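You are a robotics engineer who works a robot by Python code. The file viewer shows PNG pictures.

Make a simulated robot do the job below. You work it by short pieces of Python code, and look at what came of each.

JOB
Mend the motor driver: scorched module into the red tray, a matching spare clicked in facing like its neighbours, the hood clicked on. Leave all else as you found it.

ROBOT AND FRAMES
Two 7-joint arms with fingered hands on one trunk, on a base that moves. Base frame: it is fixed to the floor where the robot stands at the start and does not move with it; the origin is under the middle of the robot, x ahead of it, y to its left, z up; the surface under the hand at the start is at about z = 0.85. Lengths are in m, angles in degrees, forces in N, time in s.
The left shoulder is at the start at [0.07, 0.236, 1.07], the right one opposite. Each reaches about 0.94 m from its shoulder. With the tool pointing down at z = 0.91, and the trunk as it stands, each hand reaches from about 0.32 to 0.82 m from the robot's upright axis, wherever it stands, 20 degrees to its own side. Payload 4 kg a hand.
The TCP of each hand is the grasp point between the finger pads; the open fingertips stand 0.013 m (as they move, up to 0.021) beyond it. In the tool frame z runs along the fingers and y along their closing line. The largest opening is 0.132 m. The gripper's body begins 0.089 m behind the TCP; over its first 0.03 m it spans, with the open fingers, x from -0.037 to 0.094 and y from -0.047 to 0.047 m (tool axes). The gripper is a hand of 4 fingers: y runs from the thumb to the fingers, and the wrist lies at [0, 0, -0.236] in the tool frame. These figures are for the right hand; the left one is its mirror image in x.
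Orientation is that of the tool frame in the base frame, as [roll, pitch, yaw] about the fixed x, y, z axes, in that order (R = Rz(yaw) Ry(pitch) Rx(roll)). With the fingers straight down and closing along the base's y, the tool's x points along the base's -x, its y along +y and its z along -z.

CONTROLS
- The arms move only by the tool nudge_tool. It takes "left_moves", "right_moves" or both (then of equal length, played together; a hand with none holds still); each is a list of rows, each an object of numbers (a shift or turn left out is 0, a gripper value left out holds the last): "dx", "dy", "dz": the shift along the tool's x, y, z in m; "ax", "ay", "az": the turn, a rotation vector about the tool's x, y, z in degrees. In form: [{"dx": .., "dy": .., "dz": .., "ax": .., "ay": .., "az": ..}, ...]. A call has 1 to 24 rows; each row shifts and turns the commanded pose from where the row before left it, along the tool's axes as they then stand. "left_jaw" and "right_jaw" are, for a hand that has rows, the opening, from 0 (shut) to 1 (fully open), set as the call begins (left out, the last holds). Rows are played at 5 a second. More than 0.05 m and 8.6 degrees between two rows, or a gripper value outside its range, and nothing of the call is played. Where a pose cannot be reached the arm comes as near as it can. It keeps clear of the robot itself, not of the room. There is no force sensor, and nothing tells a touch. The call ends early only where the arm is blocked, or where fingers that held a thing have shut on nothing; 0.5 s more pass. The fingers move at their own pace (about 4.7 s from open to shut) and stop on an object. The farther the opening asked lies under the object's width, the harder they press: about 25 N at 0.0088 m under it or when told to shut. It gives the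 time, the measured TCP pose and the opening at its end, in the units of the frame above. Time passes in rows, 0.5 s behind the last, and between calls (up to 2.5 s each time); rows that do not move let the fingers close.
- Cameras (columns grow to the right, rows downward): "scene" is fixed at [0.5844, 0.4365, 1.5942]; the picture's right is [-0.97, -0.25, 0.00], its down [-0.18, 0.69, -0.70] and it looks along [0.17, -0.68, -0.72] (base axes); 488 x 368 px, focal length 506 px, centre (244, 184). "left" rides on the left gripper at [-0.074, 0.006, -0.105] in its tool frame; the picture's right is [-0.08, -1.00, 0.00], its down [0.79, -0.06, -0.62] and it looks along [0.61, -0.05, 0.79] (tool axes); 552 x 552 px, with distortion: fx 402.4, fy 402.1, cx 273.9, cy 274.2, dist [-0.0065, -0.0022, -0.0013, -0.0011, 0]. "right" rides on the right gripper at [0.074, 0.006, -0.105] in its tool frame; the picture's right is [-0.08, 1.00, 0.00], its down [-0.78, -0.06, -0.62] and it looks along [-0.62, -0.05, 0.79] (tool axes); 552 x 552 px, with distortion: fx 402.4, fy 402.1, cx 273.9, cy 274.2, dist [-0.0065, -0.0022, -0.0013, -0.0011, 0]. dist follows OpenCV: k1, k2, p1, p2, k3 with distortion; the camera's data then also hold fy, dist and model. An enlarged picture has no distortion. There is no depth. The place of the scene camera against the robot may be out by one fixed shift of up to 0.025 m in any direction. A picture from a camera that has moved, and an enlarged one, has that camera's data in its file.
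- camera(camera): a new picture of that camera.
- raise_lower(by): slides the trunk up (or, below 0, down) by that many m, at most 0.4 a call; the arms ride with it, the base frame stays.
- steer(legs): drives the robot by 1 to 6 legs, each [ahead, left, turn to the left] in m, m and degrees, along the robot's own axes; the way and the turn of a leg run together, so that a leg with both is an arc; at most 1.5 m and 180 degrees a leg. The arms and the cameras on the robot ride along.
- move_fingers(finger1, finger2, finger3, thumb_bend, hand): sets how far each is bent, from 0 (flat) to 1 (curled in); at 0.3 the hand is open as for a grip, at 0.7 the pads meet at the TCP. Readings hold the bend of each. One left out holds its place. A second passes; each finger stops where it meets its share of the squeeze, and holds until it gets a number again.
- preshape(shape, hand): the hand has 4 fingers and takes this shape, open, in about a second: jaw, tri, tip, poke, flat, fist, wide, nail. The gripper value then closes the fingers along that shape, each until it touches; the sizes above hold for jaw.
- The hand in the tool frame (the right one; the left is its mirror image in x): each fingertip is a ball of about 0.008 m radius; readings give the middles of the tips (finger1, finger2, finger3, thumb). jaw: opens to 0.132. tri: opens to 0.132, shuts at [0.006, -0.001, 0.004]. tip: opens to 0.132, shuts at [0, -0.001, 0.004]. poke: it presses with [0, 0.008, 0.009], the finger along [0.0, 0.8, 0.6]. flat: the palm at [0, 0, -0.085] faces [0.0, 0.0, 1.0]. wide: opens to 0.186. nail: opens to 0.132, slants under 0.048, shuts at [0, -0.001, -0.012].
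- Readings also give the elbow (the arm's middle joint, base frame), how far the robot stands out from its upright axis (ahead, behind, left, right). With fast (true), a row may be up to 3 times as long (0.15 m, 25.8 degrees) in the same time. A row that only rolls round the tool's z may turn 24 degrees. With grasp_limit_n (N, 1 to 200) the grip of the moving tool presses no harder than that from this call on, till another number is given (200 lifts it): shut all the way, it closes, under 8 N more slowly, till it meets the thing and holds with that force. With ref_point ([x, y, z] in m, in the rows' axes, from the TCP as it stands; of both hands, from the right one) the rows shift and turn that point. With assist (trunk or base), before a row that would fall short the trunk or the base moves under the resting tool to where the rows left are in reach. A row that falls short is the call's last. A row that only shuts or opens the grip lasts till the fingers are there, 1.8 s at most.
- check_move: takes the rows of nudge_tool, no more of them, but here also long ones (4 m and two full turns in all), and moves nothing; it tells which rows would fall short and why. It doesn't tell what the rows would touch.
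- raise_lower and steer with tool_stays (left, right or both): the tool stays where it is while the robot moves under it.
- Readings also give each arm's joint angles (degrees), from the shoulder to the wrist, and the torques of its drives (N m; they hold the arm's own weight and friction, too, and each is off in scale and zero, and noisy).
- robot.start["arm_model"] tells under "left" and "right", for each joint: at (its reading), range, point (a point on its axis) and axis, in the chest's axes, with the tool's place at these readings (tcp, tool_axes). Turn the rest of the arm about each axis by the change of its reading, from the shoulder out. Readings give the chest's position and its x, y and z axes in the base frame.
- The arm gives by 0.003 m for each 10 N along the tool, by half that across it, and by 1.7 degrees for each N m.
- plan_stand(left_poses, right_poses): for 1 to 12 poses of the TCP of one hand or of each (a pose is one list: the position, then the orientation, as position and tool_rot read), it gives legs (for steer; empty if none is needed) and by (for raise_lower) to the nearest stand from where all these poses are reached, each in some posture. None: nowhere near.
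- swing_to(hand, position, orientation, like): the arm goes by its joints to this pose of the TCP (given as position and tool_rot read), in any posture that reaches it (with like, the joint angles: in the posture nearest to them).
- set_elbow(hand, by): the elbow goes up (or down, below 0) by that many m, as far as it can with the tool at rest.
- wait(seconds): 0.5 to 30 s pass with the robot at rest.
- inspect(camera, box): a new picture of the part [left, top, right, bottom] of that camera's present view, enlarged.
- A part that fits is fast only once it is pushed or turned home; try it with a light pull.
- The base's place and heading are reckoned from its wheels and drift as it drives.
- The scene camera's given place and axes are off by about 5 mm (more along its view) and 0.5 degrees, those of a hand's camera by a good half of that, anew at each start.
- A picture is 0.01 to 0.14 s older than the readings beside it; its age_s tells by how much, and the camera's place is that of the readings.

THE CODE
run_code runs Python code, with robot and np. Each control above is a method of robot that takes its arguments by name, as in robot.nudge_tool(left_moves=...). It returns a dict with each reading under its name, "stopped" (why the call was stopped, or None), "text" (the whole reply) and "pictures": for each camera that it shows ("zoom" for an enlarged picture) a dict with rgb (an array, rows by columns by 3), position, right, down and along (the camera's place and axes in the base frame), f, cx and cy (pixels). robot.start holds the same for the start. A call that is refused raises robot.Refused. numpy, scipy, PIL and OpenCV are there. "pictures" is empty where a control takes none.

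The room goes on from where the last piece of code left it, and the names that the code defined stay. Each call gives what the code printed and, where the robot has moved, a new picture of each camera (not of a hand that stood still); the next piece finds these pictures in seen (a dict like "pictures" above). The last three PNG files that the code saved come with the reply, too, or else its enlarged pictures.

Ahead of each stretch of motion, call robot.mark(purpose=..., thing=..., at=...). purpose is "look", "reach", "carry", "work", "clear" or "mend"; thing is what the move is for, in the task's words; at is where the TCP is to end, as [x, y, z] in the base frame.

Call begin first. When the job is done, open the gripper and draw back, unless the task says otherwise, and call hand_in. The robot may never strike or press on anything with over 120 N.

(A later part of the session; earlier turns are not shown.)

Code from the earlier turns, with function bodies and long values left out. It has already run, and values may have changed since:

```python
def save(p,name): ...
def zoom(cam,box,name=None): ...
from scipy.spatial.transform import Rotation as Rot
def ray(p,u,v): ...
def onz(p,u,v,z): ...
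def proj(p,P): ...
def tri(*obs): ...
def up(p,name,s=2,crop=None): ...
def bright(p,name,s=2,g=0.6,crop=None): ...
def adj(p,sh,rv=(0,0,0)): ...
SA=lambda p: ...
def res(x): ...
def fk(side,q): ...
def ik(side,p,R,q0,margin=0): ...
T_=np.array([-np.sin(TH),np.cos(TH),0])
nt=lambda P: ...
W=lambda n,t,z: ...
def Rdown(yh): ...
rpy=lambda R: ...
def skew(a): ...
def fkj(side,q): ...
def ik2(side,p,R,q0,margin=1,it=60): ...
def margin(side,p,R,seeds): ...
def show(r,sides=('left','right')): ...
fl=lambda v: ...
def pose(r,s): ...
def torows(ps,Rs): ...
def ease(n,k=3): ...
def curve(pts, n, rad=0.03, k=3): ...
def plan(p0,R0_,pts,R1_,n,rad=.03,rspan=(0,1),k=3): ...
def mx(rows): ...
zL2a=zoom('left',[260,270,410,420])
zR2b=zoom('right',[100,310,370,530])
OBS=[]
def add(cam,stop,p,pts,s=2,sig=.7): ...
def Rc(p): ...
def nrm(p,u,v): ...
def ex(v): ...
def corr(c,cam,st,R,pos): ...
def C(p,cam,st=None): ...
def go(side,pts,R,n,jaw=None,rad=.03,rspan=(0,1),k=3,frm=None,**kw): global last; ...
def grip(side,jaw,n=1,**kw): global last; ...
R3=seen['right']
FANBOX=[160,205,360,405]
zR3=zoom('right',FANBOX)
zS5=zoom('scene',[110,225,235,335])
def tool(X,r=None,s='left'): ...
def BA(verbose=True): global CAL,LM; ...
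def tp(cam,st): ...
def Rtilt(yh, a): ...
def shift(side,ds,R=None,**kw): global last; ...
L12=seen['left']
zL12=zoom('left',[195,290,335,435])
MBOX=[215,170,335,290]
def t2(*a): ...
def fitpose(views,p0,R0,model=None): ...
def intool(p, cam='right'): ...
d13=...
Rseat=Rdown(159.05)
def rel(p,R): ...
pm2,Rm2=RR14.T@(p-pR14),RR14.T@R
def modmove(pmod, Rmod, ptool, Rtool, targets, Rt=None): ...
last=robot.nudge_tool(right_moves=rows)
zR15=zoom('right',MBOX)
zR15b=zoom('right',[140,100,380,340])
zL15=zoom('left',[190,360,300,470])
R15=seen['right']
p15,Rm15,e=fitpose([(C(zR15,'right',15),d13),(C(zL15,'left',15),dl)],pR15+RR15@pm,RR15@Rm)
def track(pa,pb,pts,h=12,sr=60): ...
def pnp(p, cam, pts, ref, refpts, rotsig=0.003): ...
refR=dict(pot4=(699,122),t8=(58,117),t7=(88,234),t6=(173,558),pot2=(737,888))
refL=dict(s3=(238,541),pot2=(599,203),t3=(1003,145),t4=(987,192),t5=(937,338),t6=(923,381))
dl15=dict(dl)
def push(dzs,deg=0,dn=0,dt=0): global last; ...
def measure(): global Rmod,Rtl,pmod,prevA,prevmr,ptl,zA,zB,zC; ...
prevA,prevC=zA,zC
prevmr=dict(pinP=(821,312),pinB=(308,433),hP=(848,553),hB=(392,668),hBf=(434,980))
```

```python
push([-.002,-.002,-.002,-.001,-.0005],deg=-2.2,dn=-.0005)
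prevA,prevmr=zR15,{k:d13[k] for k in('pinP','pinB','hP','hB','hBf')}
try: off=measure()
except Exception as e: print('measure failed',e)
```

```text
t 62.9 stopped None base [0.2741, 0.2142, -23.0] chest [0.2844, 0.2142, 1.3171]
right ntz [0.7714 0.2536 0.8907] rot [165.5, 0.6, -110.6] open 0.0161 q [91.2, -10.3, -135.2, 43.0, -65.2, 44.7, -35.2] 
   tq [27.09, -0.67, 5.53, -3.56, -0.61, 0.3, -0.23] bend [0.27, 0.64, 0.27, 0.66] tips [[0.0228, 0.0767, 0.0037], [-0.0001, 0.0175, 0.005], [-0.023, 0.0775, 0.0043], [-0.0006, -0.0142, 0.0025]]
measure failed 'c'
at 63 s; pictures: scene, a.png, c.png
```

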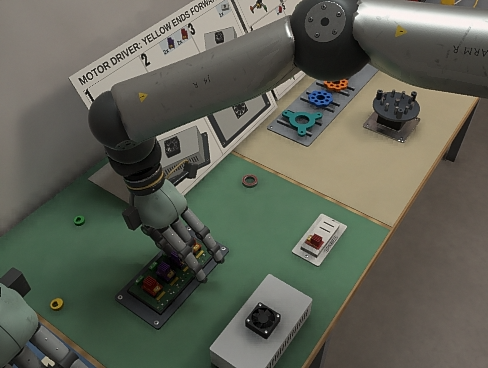

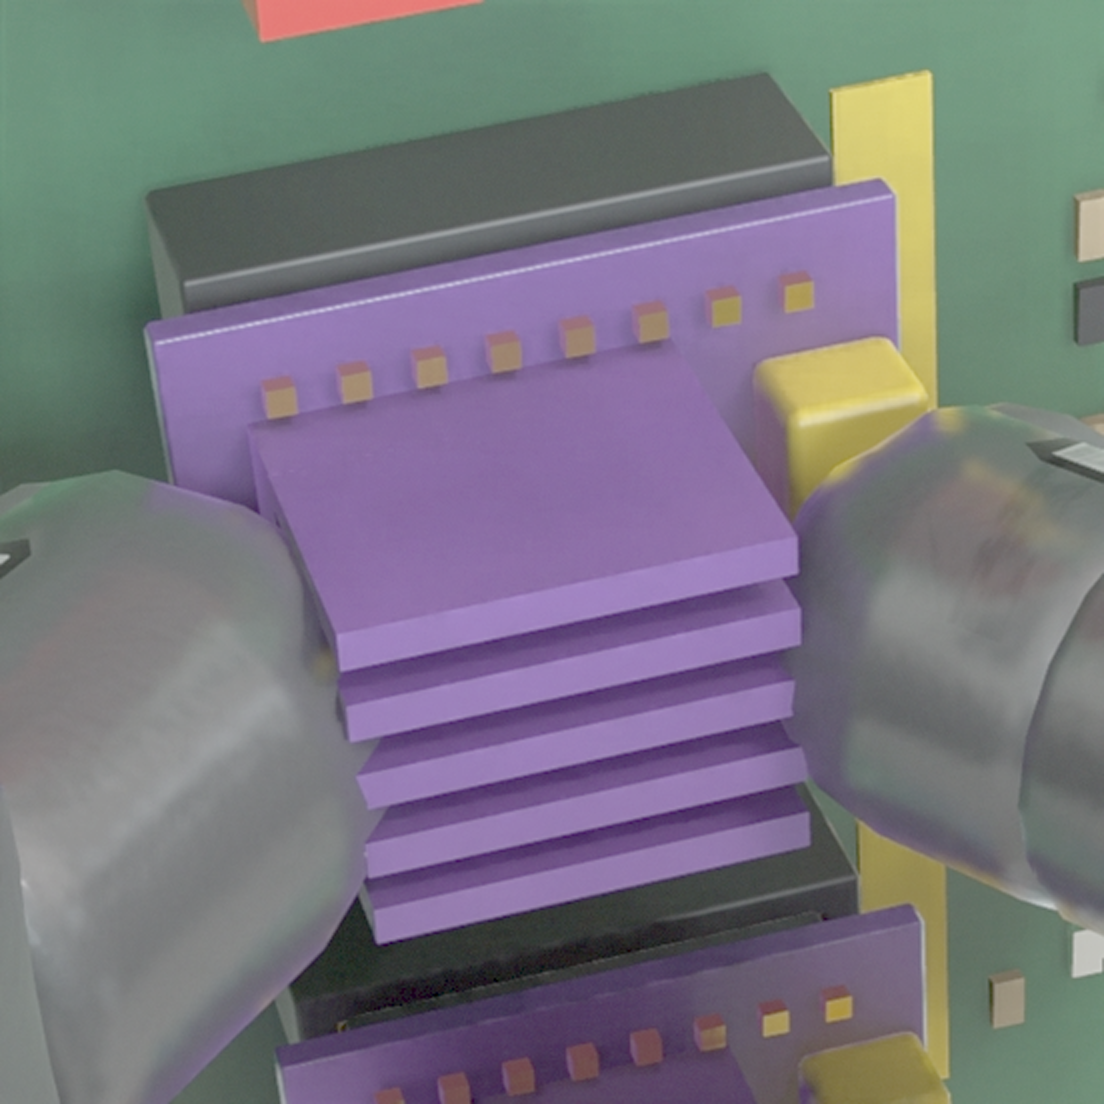

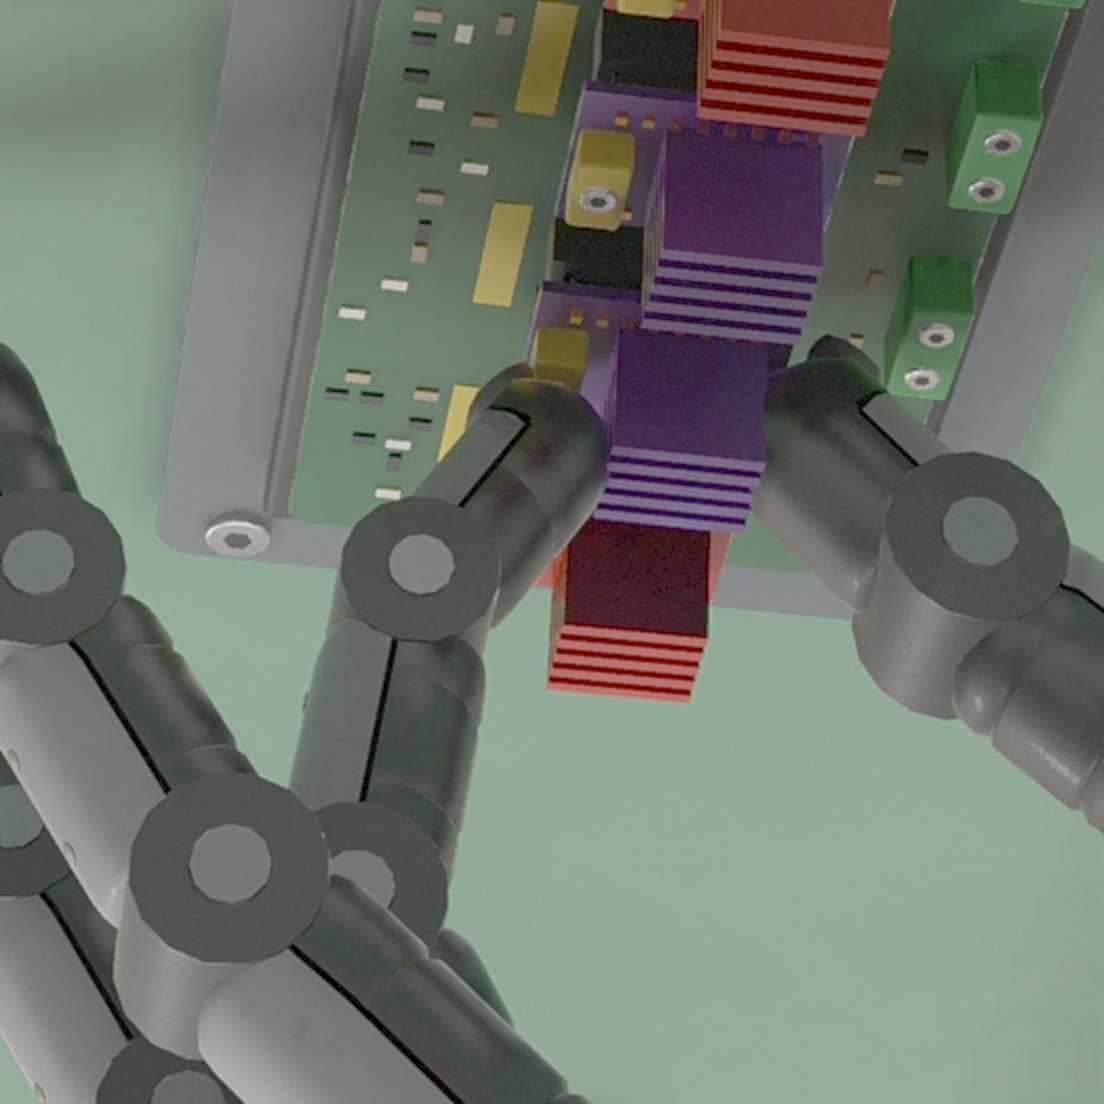

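```python
p0,R0_=pose(last,'right');pHv=W(.5745,.2785,.955)
robot.mark(purpose='clear',thing='matching spare',at=fl(p0+[0,0,.07]))
grip('right',0.2)
robot.mark(purpose='reach',thing='hood',at=fl(W(.5745,.2785,.878)))
go('right',[p0+[0,0,.075],pHv],Rdown(159.2),11,jaw=.8,rad=.04,rspan=(.15,1),grasp_limit_n=200)
last=robot.preshape(shape='jaw',hand='right');show(last,('right',));st16=last
zL16=zoom('left',[195,290,335,435]);bright(zL16,'a.png',g=.5)
zS16=zoom('scene',[150,235,210,280]);bright(zS16,'b.png',g=.5)
zR16=zoom('right',[170,120,380,330]);bright(zR16,'c.png')
```

```text
t 64.4 stopped None base [0.2741, 0.2143, -23.0] chest [0.284, 0.2145, 1.3172]
right ntz [0.7721 0.2527 0.8914] rot [165.5, 0.6, -110.6] open 0.0263 q [91.3, -10.3, -135.4, 42.9, -65.3, 44.9, -35.3] 
   tq [24.68, -1.2, 5.17, -3.4, -0.36, 0.05, -0.12] bend [0.08, 0.62, 0.08, 0.62] tips [[0.0231, 0.0961, -0.0074], [0.0, 0.0218, 0.0053], [-0.023, 0.0964, -0.0071], [0.0002, -0.0219, 0.0033]]
t 67.9 stopped None base [0.2741, 0.2143, -23.0] chest [0.2835, 0.2155, 1.3168]
right ntz [0.574  0.2794 0.9528] rot [-179.7, 0.1, -110.8] open 0.1059 q [101.1, 10.3, -111.1, 115.9, -68.0, 1.2, 11.8] 
   tq [17.98, -0.56, 8.83, -1.4, -0.1, -0.01, -0.14] bend [0.03, 0.38, 0.01, 0.38] tips [[0.0228, 0.0998, -0.0101], [-0.0005, 0.0597, 0.0058], [-0.0235, 0.1033, -0.0124], [0.0, -0.063, 0.0034]]
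t 68.8 stopped None base [0.2741, 0.2143, -23.0] chest [0.2835, 0.2155, 1.3168]
right ntz [0.5739 0.2795 0.9528] rot [-179.7, 0.1, -110.8] open 0.1314 q [101.1, 10.3, -111.1, 115.9, -68.0, 1.2, 11.8] 
   tq [19.21, -0.83, 9.06, -0.58, -0.08, 0.05, -0.04] bend [0.28, 0.3, 0.29, 0.3] tips [[0.0228, 0.0736, 0.0068], [0.0002, 0.073, 0.0055], [-0.0234, 0.0747, 0.0046], [0.0, -0.075, 0.0046]]
at 69 s; pictures: scene, right, a.png, b.png, c.png
```

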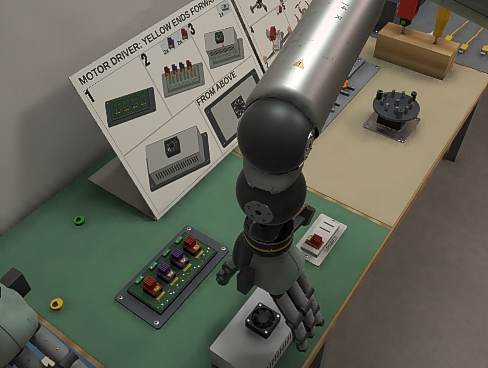

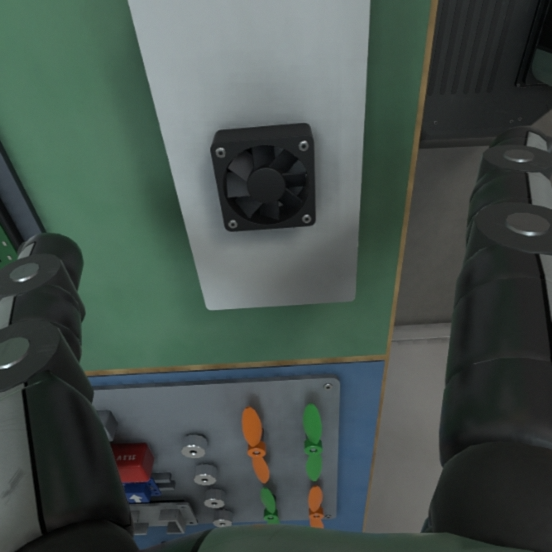

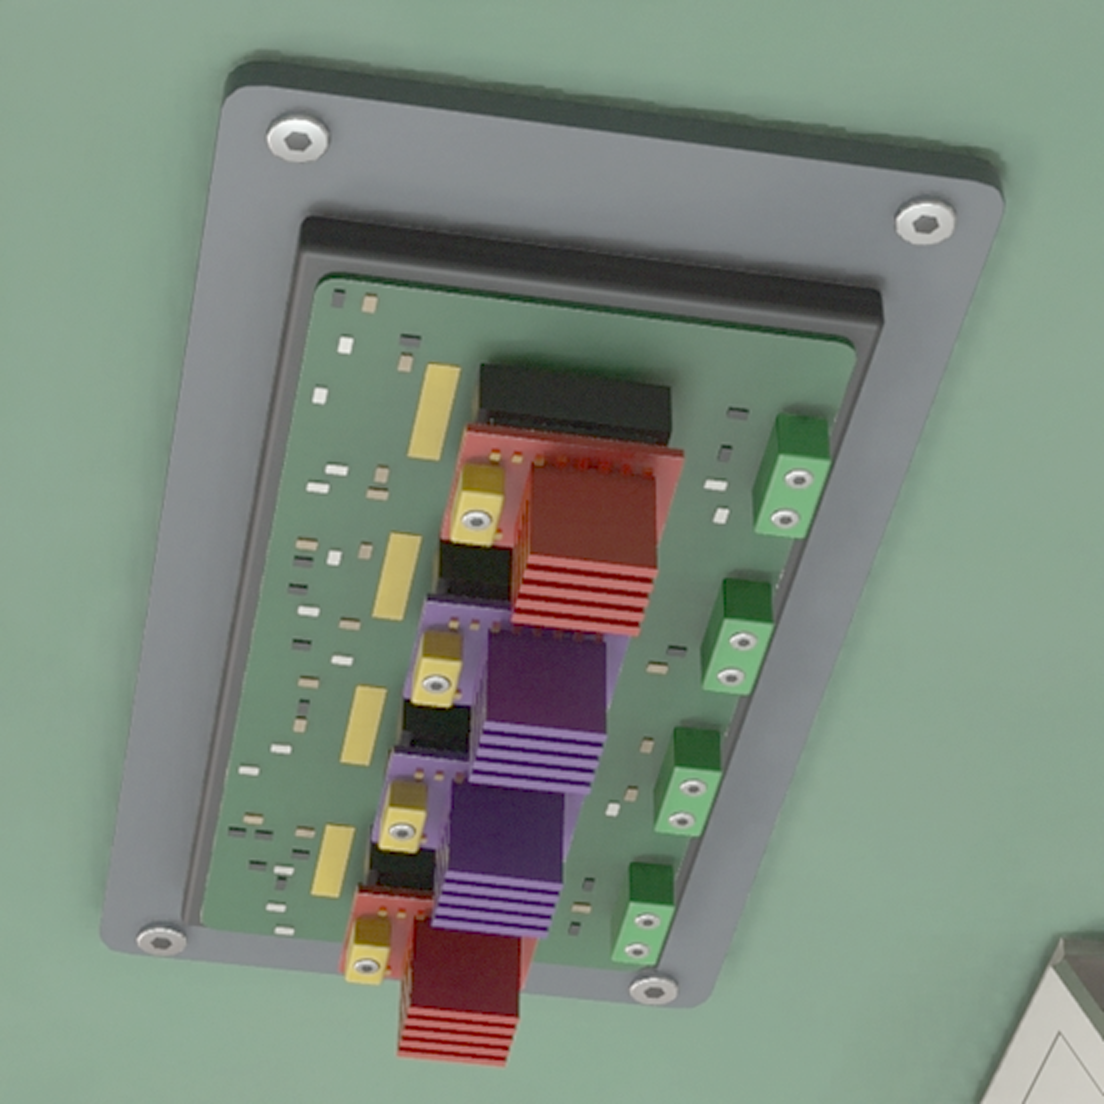

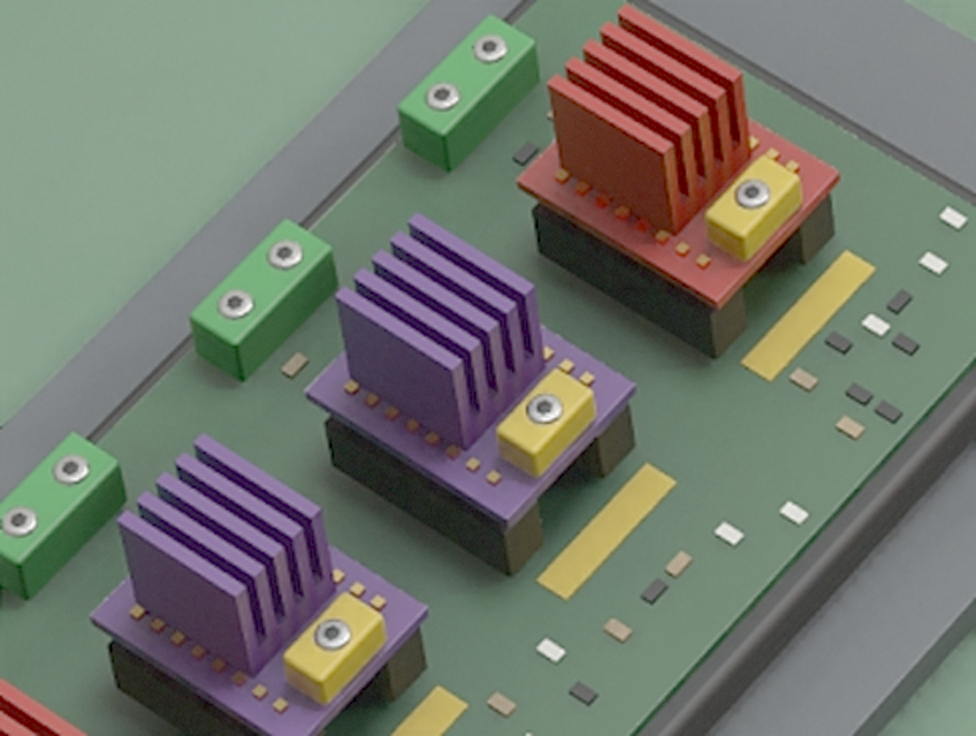

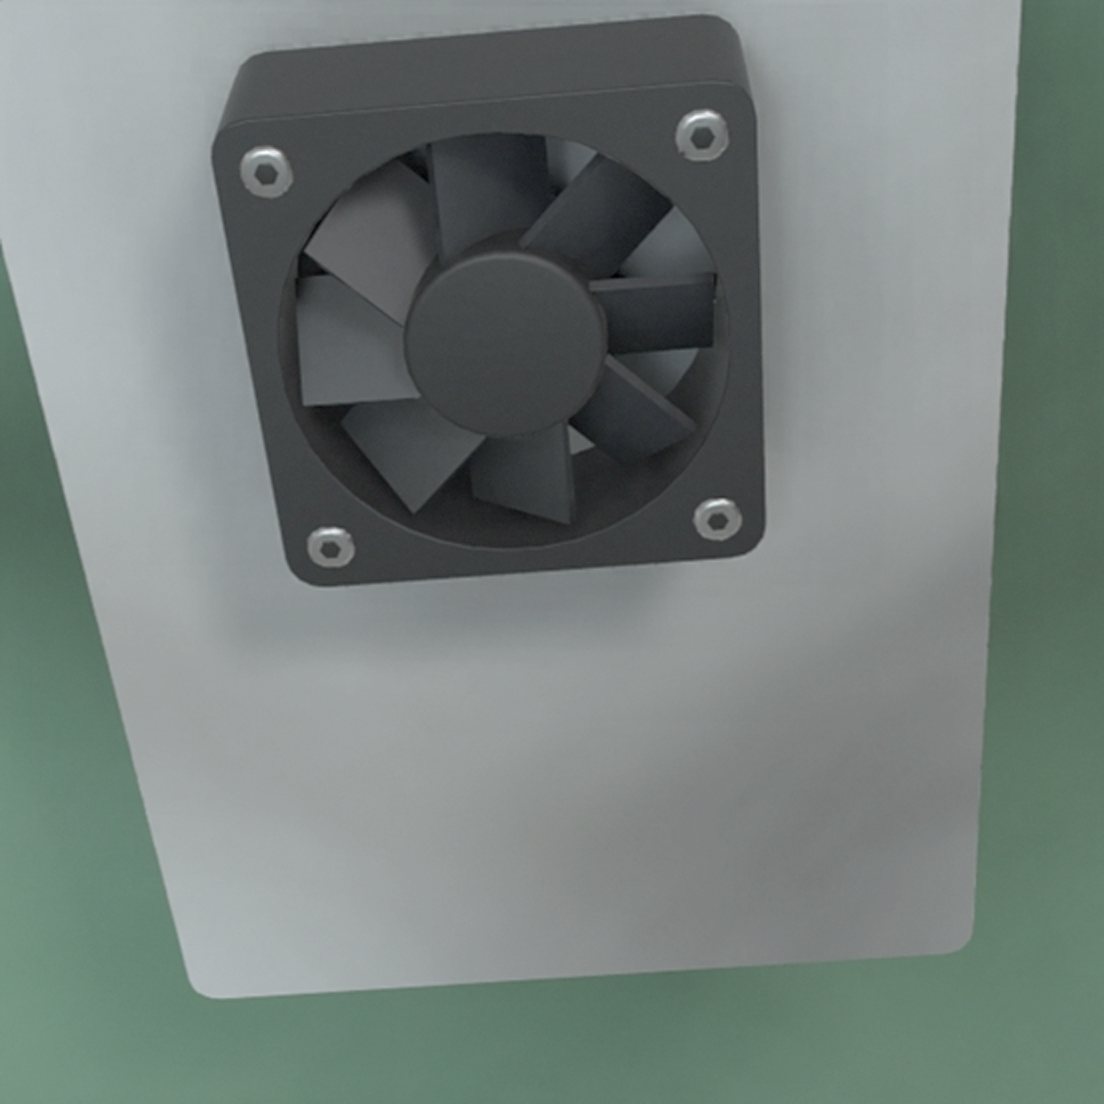

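```python
cs=C(zS16,'scene');print('pot3 old',proj(cs,LM['pot3'])*2,'seen',(544,407),'pot2',proj(cs,LM['pot2'])*2,(332,633))
Hc=np.mean([LM['f%d'%i] for i in(1,2,3,4)],0);Hseat=Rseat.copy()
HM={k:Hseat.T@(LM[k]-Hc) for k in('f1','f2','f3','f4')};print(nt(Hc),HM)
pR3,RR3=tp('right',3);h3=RR3.T@(Hc-pR3);print('old grip',nt(pR3),h3)
p0,R0_=pose(last,'right')
d16=dict(f1=(331,550),f2=(718,522),f3=(702,137),f4=(266,173))
ph,Rh,e=fitpose([(intool(zR16),d16)],np.array([0,0,.04]),np.eye(3),HM);print(ph,np.degrees(Rot.from_matrix(Rh).as_rotvec()),e)
Hn=p0+R0_@ph;tgt=Hn-(Hc-pR3);print(nt(tgt),rpy(R0_@Rh))
assert np.linalg.norm(tgt-W(.5745,.2785,.878))<.005
go('right',[tgt],Rdown(159.2),6,jaw=.76)
grip('right',0.0);st17=last
zR17=zoom('right',FANBOX);bright(zR17,'a.png')
```

```text
pot3 old [546.7688 407.9549] seen (544, 407) pot2 [332.2679 632.7603] (332, 633)
[0.7655 0.2688 0.9132] {'f1': array([-0.0161, -0.016 ,  0.    ]), 'f2': array([-0.016,  0.016, -0.   ]), 'f3': array([0.016, 0.016, 0.   ]), 'f4': array([ 0.0161, -0.016 , -0.    ])}
old grip [0.7638 0.2678 0.8837] [-0.0009 -0.0018 -0.0295]
[ 0.0003 -0.0019  0.0461] [-0.4894 -0.3789 -0.0175] [ 0.   0.1  0.1 -0.1 -0.   0.2 -0.  -0.2]
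[0.5743 0.2782 0.8772] [ 179.8107    0.4789 -110.7821]
t 70.5 stopped None base [0.2741, 0.2143, -23.0] chest [0.2836, 0.2143, 1.3188]
right ntz [0.575  0.2784 0.8774] rot [-179.9, 0.0, -110.7] open 0.0992 q [93.2, 7.8, -117.9, 109.5, -63.0, -6.1, 7.3] 
   tq [19.91, -0.2, 9.54, 0.27, 0.0, -0.1, -0.12] bend [0.4, 0.4, 0.4, 0.4] tips [[0.0224, 0.0568, 0.0046], [0.0003, 0.0582, 0.0057], [-0.0238, 0.0573, 0.0049], [-0.0009, -0.0582, 0.0041]]
t 72.2 stopped None base [0.2741, 0.2143, -23.0] chest [0.2837, 0.2142, 1.3188]
right ntz [0.5753 0.2784 0.8777] rot [-179.9, 0.0, -110.8] open 0.0749 q [93.2, 7.8, -117.9, 109.5, -63.0, -6.1, 7.3] 
   tq [18.88, -0.46, 9.34, 0.7, -0.08, -0.09, -0.02] bend [0.48, 0.48, 0.48, 0.47] tips [[0.0226, 0.0451, 0.0052], [0.0001, 0.0455, 0.0053], [-0.0228, 0.0446, 0.0052], [0.0001, -0.0501, 0.0018]]
at 72 s; pictures: scene, right, a.png
```

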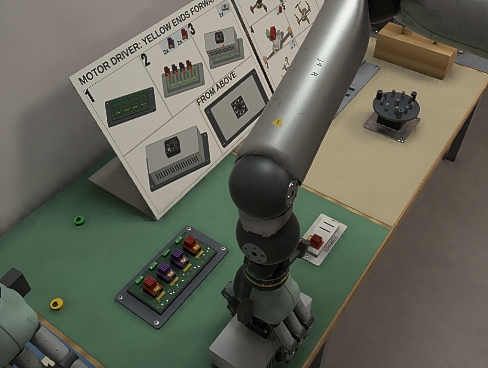

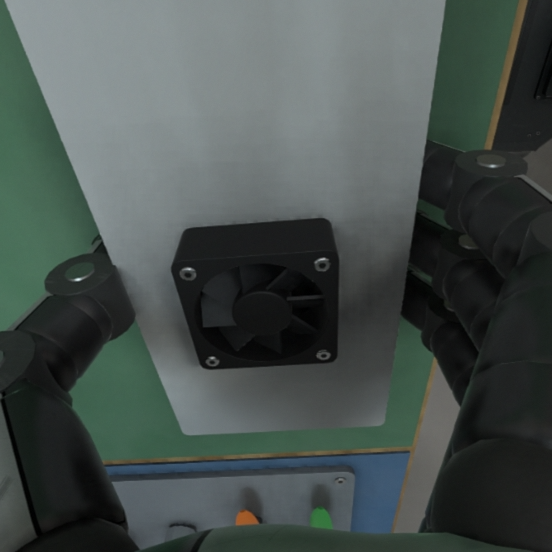

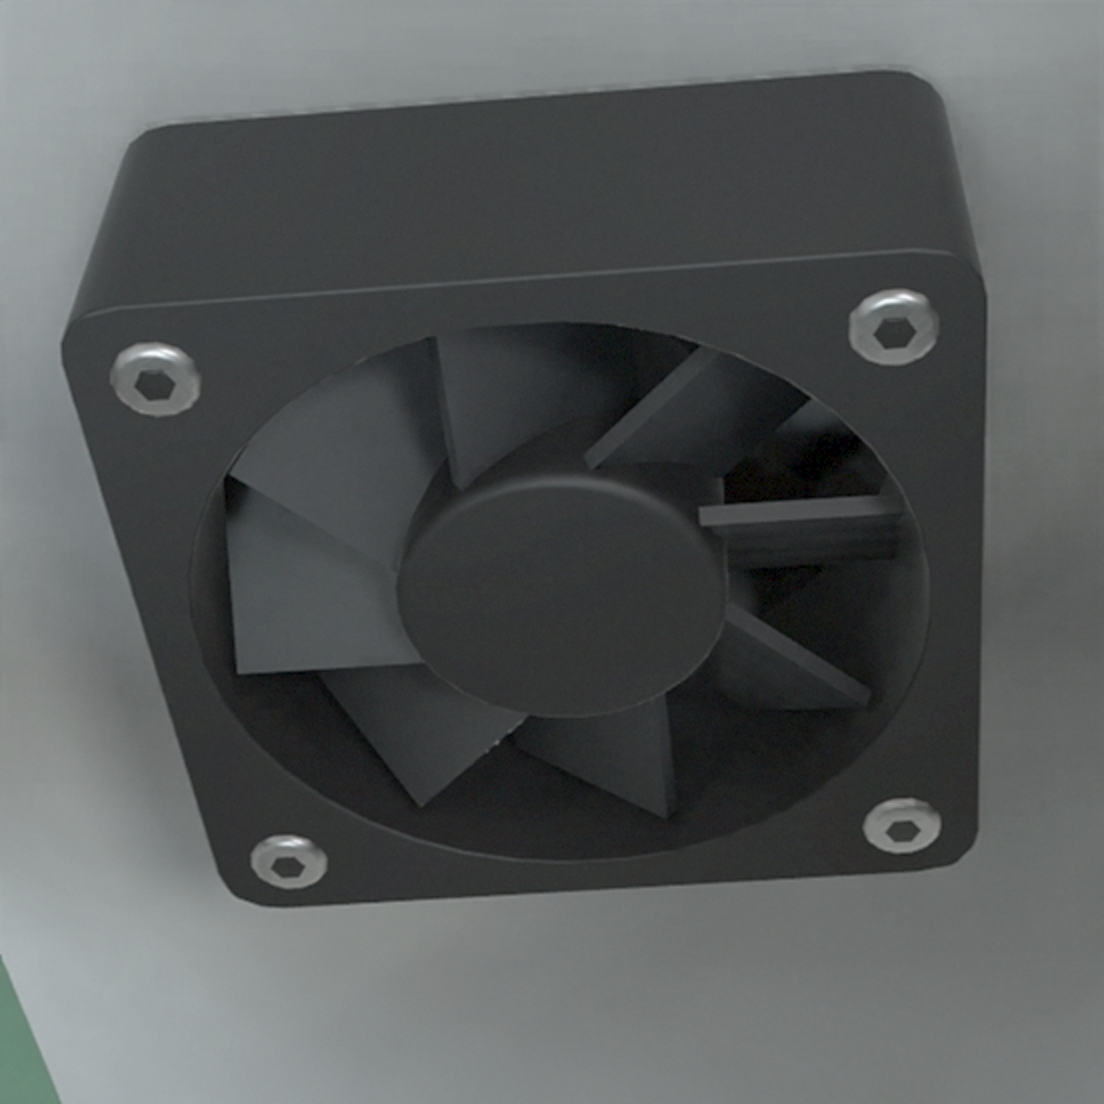

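```python
d17=dict(f1=(288,867),f2=(903,832),f3=(896,333),f4=(154,385))
ph,Rh,e=fitpose([(intool(zR17),d17)],np.array([0,0,-.03]),np.eye(3),HM);print(ph,np.degrees(Rot.from_matrix(Rh).as_rotvec()),e)
p3,R3_,e=fitpose([(intool(zR3),dict(f1=(296,878),f2=(910,844),f3=(905,349),f4=(166,398)))],np.array([0,0,-.03]),np.eye(3),HM);print(p3,np.degrees(Rot.from_matrix(R3_).as_rotvec()),e)
Rt=Hseat@Rh.T;pseat=Hc-Rt@ph;print(nt(pseat),rpy(Rt))
pseat=pseat+W(.0007,.0005,0)
p0,R0_=pose(last,'right')
robot.mark(purpose='carry',thing='hood',at=fl(pseat))
go('right',[p0+[0,0,.078],pseat+[0,0,.072],pseat+[0,0,.0115]],Rt,18,rad=.025,k=5);st18=last
zR18=zoom('right',FANBOX);bright(zR18,'a.png')
zL18=zoom('left',[185,285,355,455]);bright(zL18,'b.png',g=.5)
zS18=zoom('scene',[105,205,245,340]);bright(zS18,'c.png')
```

```text
[-0.0001 -0.0021 -0.0294] [-0.056  -0.0462  0.0164] [-0.   0.3  0.1 -0.3 -0.1  0.3 -0.  -0.3]
[-0.0009 -0.0018 -0.0295] [-0.1478 -0.1788  0.1165] [ 0.2 -0.1 -0.2  0.1  0.1 -0.1 -0.1  0.1]
[0.7634 0.2686 0.8838] [-179.944    -0.0462 -110.9336]
t 76.1 stopped None base [0.2741, 0.2143, -23.0] chest [0.2837, 0.2136, 1.3169]
right ntz [0.7631 0.267  0.8942] rot [179.9, -0.1, -110.8] open 0.0743 q [95.1, 1.4, -121.9, 70.8, -61.2, 14.7, -20.4] 
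   tq [24.44, -0.09, 8.51, -2.91, -0.18, -0.11, -0.07] bend [0.48, 0.48, 0.48, 0.47] tips [[0.0226, 0.0451, 0.0052], [0.0001, 0.0455, 0.0053], [-0.0228, 0.0446, 0.0052], [0.0001, -0.0501, 0.0018]]
at 76 s; pictures: scene, right, a.png, b.png, c.png
```

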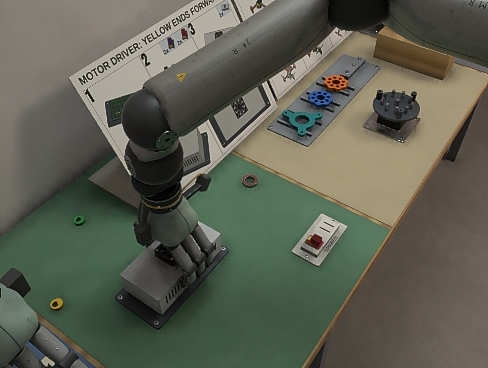

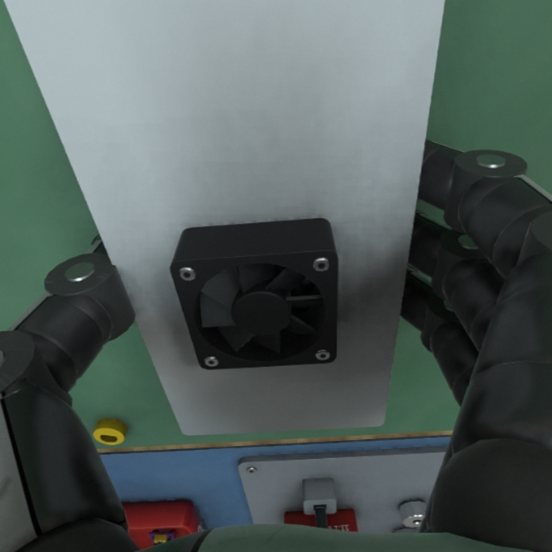

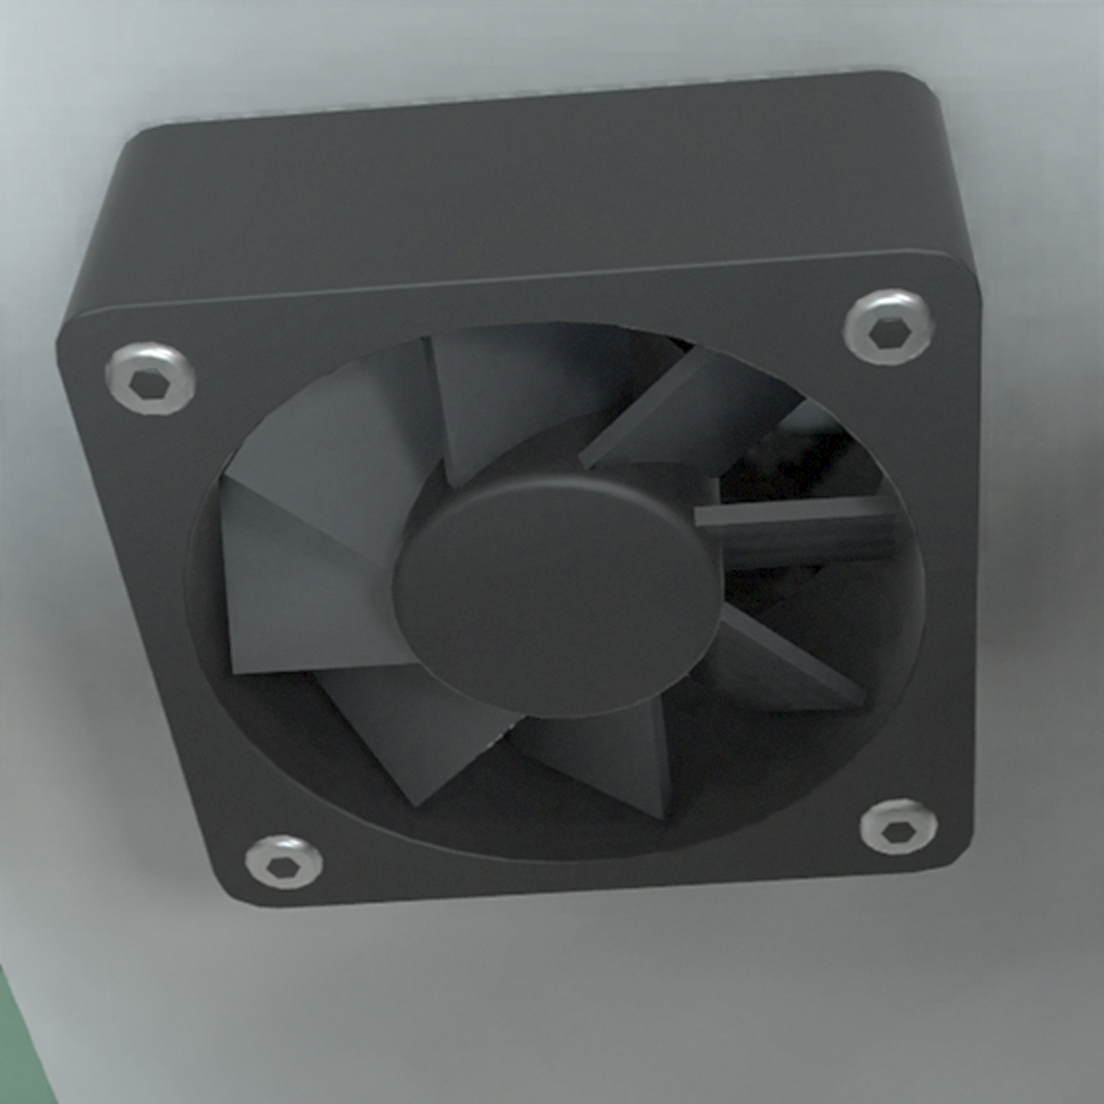

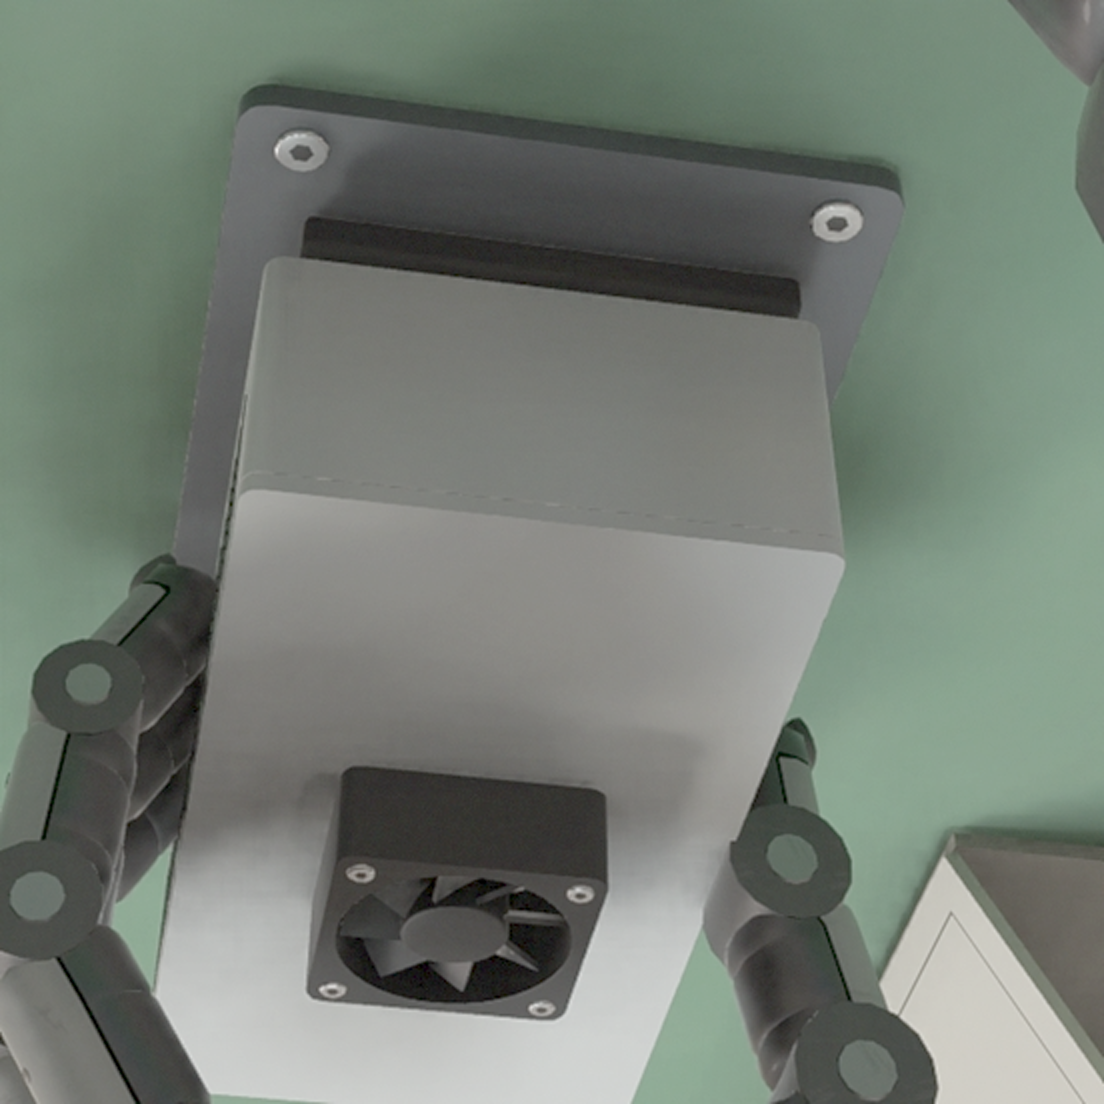

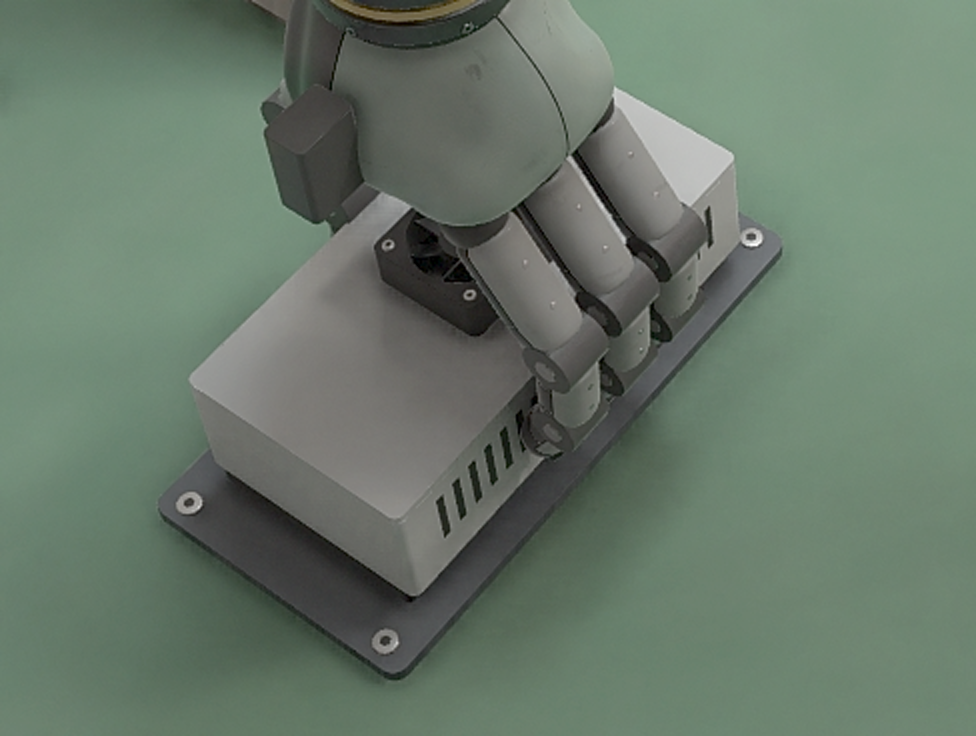

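```python
zR18b=zoom('right',[85,365,272,552]);bright(zR18b,'a.png')
zS18b=zoom('scene',[110,230,191,291]);bright(zS18b,'b.png')
bright(R3,'c.png',s=6,crop=[85,420,272,510])
```

```text
at 76 s; pictures: a.png, b.png, c.png
```

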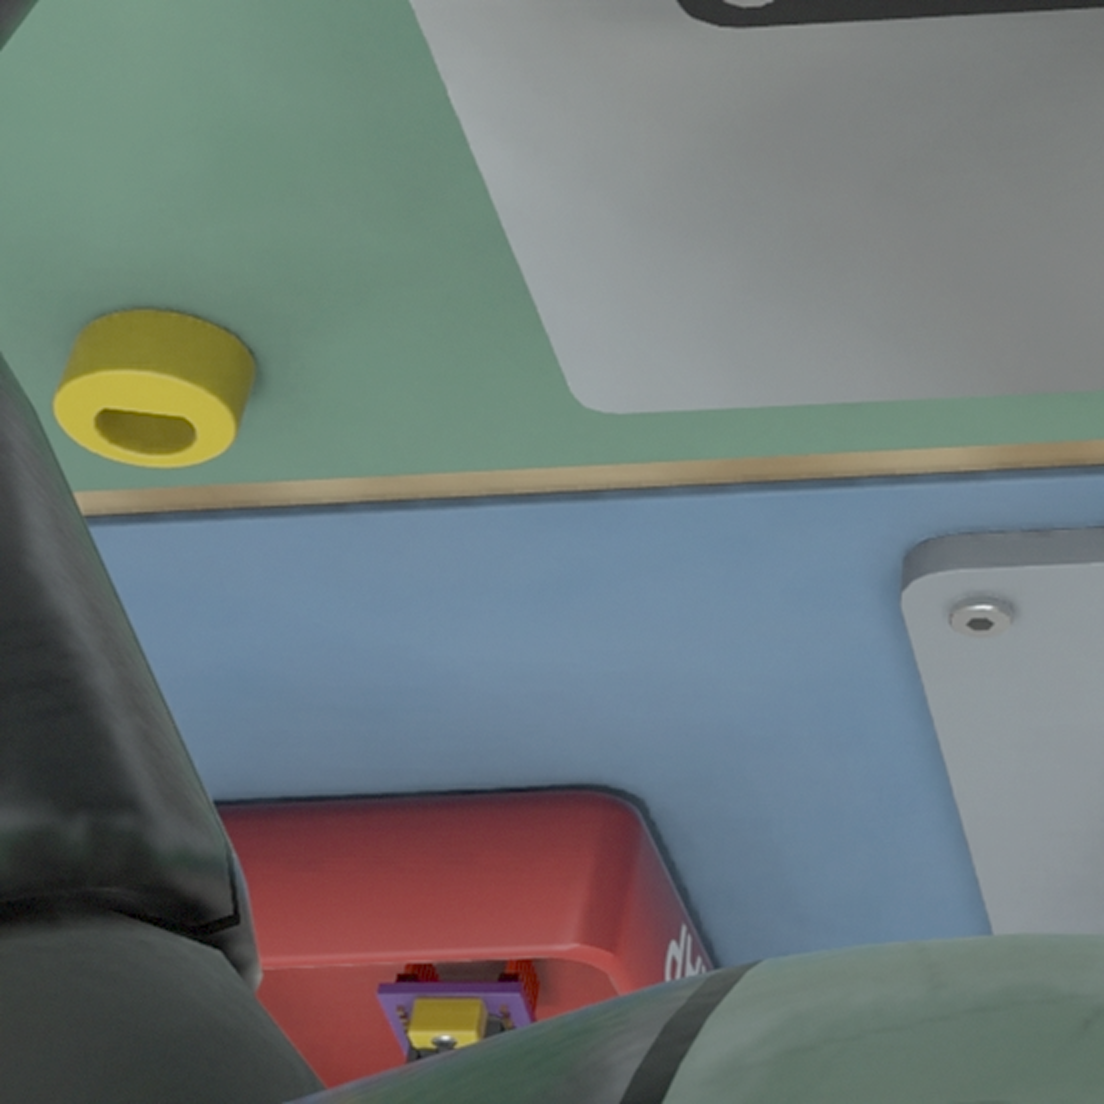

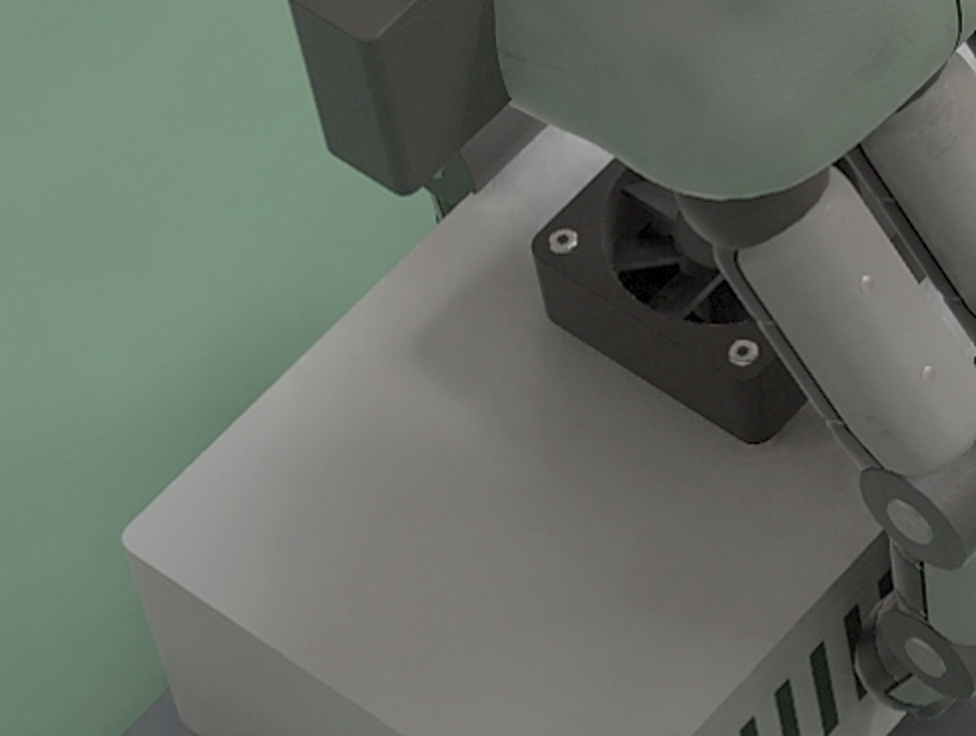

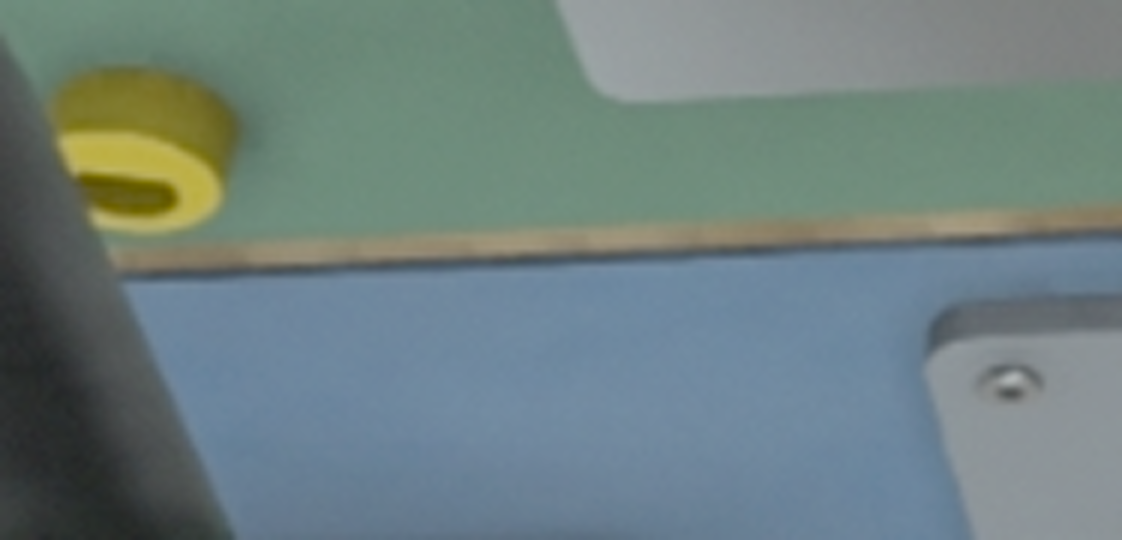

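```python
add('right',2,zR2b,dict(nscrew=(628,389)))
add('right',3,R3,dict(nscrew=(85+1010/6,420+391/6),yellow=(85+132/6,420+182/6)),1,sig=.4)
add('left',12,L12,dict(nscrew=(343,201)),1)
add('right',15,R15,dict(nscrew=(249,482.5)),1)
add('right',18,zR18b,dict(nscrew=(980,624),yellow=(146,418)))
gR=dict(g1=(283,867),g2=(899,832),g3=(891,333),g4=(149,384));add('right',18,zR18,gR)
gL=dict(g1=(580,894),g2=(360,874),g3=(332,991),g4=(541,1009),s1=(837,223),s2=(301,152));add('left',18,zL18,gL)
gS=dict(g1=(563,239),g2=(743,351));add('scene',18,zS18b,gS)
BA()
def hoodoff(pre='g'):
    F=np.array([LM['f%d'%i] for i in(1,2,3,4)]);G=np.array([LM[pre+'%d'%i] for i in(1,2,3,4)])
    Rr,_=Rot.align_vectors(G-G.mean(0),F-F.mean(0));d=G.mean(0)-F.mean(0);bot=d+Rr.apply([0,0,-.057])-[0,0,-.057]
    print('fan',nt(d)*1000,'bottom',nt(bot)*1000,'rot',np.degrees(nt(Rr.as_rotvec())));return nt(bot)
ho=hoodoff()
print(nt(tp('right',18)[0]),rpy(tp('right',18)[1]),nt(tp('right',3)[0]),rpy(tp('right',3)[1]))
cl=C(zL12,'left',12);cs=C(zS5,'scene')
print('rim',[nt(onz(cl,u/2,v/2,LM['s1'][2]-.001)) for u,v in[(303,211),(882,286)]],nt(tri((cl,884/2,318/2),(cs,182/2,437/2))[0]),nt(LM['s1']))
cl=C(zL2a,'left',2);print('hood foot',[nt(onz(cl,u/2,v/2,LM['s1'][2]-.001)) for u,v in[(303,167),(870,199)]])
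```

```text
cost 39.82623198912404 {'scene': array([ 0.0193, -0.0011,  0.007 , -0.0081, -0.0053,  0.0031]), 'right': array([ 0.0014,  0.0007,  0.0005,  0.0028, -0.0039,  0.0088]), 'left': array([-0.0008, -0.0002,  0.0033, -0.0028,  0.003 , -0.0017]), 'odo': array([-0.0039, -0.0048,  0.0032]), 'larm': array([-0.0002, -0.0001, -0.0003])}
big []
fan [-0.9722 -1.9684 10.8047] bottom [-1.3071 -2.1834 10.8061] rot [-0.2157  0.3369  0.1513]
[0.7624 0.2667 0.8942] [ 179.8641   -0.199  -110.8038] [0.764  0.2675 0.8836] [-179.835    -0.2074 -110.8672]
rim [array([0.7281, 0.3442, 0.8555]), array([0.8033, 0.3441, 0.8555])] [0.8035 0.3436 0.8608] [0.8058 0.3578 0.8565]
hood foot [array([0.7243, 0.3481, 0.8555]), array([0.8067, 0.3482, 0.8555])]
at 76 s; pictures: none, as the robot has not moved
```

```python
hn=[18]
def hmeasure():
    global zA,zB,zC,zD
    hn[0]+=1;st=hn[0];pre='h%d_'%st
    OBS[:]=[o for o in OBS if o[2]<=18]
    zA=zoom('right',FANBOX);zB=zoom('right',[85,365,272,552]);zC=zoom('left',[185,285,355,455]);zD=zoom('scene',[110,230,191,291])
    bright(zC,'a.png',g=.5);bright(zoom('scene',[105,205,245,340]),'b.png')
    for cam,a,b,pts,h,sr in[('right',zR18,zA,gR,24,30),('right',zR18b,zB,dict(nscrew=(980,624)),20,55),('left',zL18,zC,gL,10,45),('scene',zS18b,zD,gS,10,40)]:
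        t,sc=track(a,b,pts,h,sr);print(cam,sc,{k:(np.array(v)-pts[k]).round(1) for k,v in t.items()})
        add(cam,st,b,{(pre+k[1] if k[0]=='g' else k):v for k,v in t.items()})
    BA(False);return hoodoff(pre)
shift('right',[(.0006,.001,-.001),(.0005,.0009,-.001),(0,0,-.0015)]);ho=hmeasure()
```

```text
t 76.9 stopped None base [0.2741, 0.2143, -23.0] chest [0.2836, 0.2136, 1.3169]
right ntz [0.7639 0.2706 0.8906] rot [179.9, -0.1, -110.8] open 0.0743 q [94.7, 0.9, -122.1, 69.9, -61.0, 14.9, -20.6] 
   tq [24.91, -0.25, 8.35, -1.86, -0.12, -0.07, -0.14] bend [0.48, 0.48, 0.48, 0.47] tips [[0.0226, 0.0451, 0.0052], [0.0001, 0.0455, 0.0053], [-0.0228, 0.0446, 0.0052], [0.0001, -0.0501, 0.0018]]
right [1.0, 1.0, 1.0, 1.0] {'g1': array([ 0., -0.]), 'g2': array([ 0., -0.]), 'g3': array([0., 0.]), 'g4': array([ 0., -0.])}
right [0.94] {'nscrew': array([ 3.3, 12.9])}
left [0.98, 0.94, 0.99, 0.98, 0.96, 0.96] {'g1': array([  9.8, -26.4]), 'g2': array([ 10.7, -26.7]), 'g3': array([  9.8, -25.6]), 'g4': array([  9.4, -25.6]), 's1': array([0.6, 0.5]), 's2': array([0.6, 0.5])}
scene [0.93, 0.96] {'g1': array([-14.9,  21.8]), 'g2': array([-15.7,  22. ])}
fan [-0.1192  0.62    8.0313] bottom [-0.4851  0.4467  8.0327] rot [-0.1738  0.368   0.1299]
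at 77 s; pictures: scene, a.png, b.png
```

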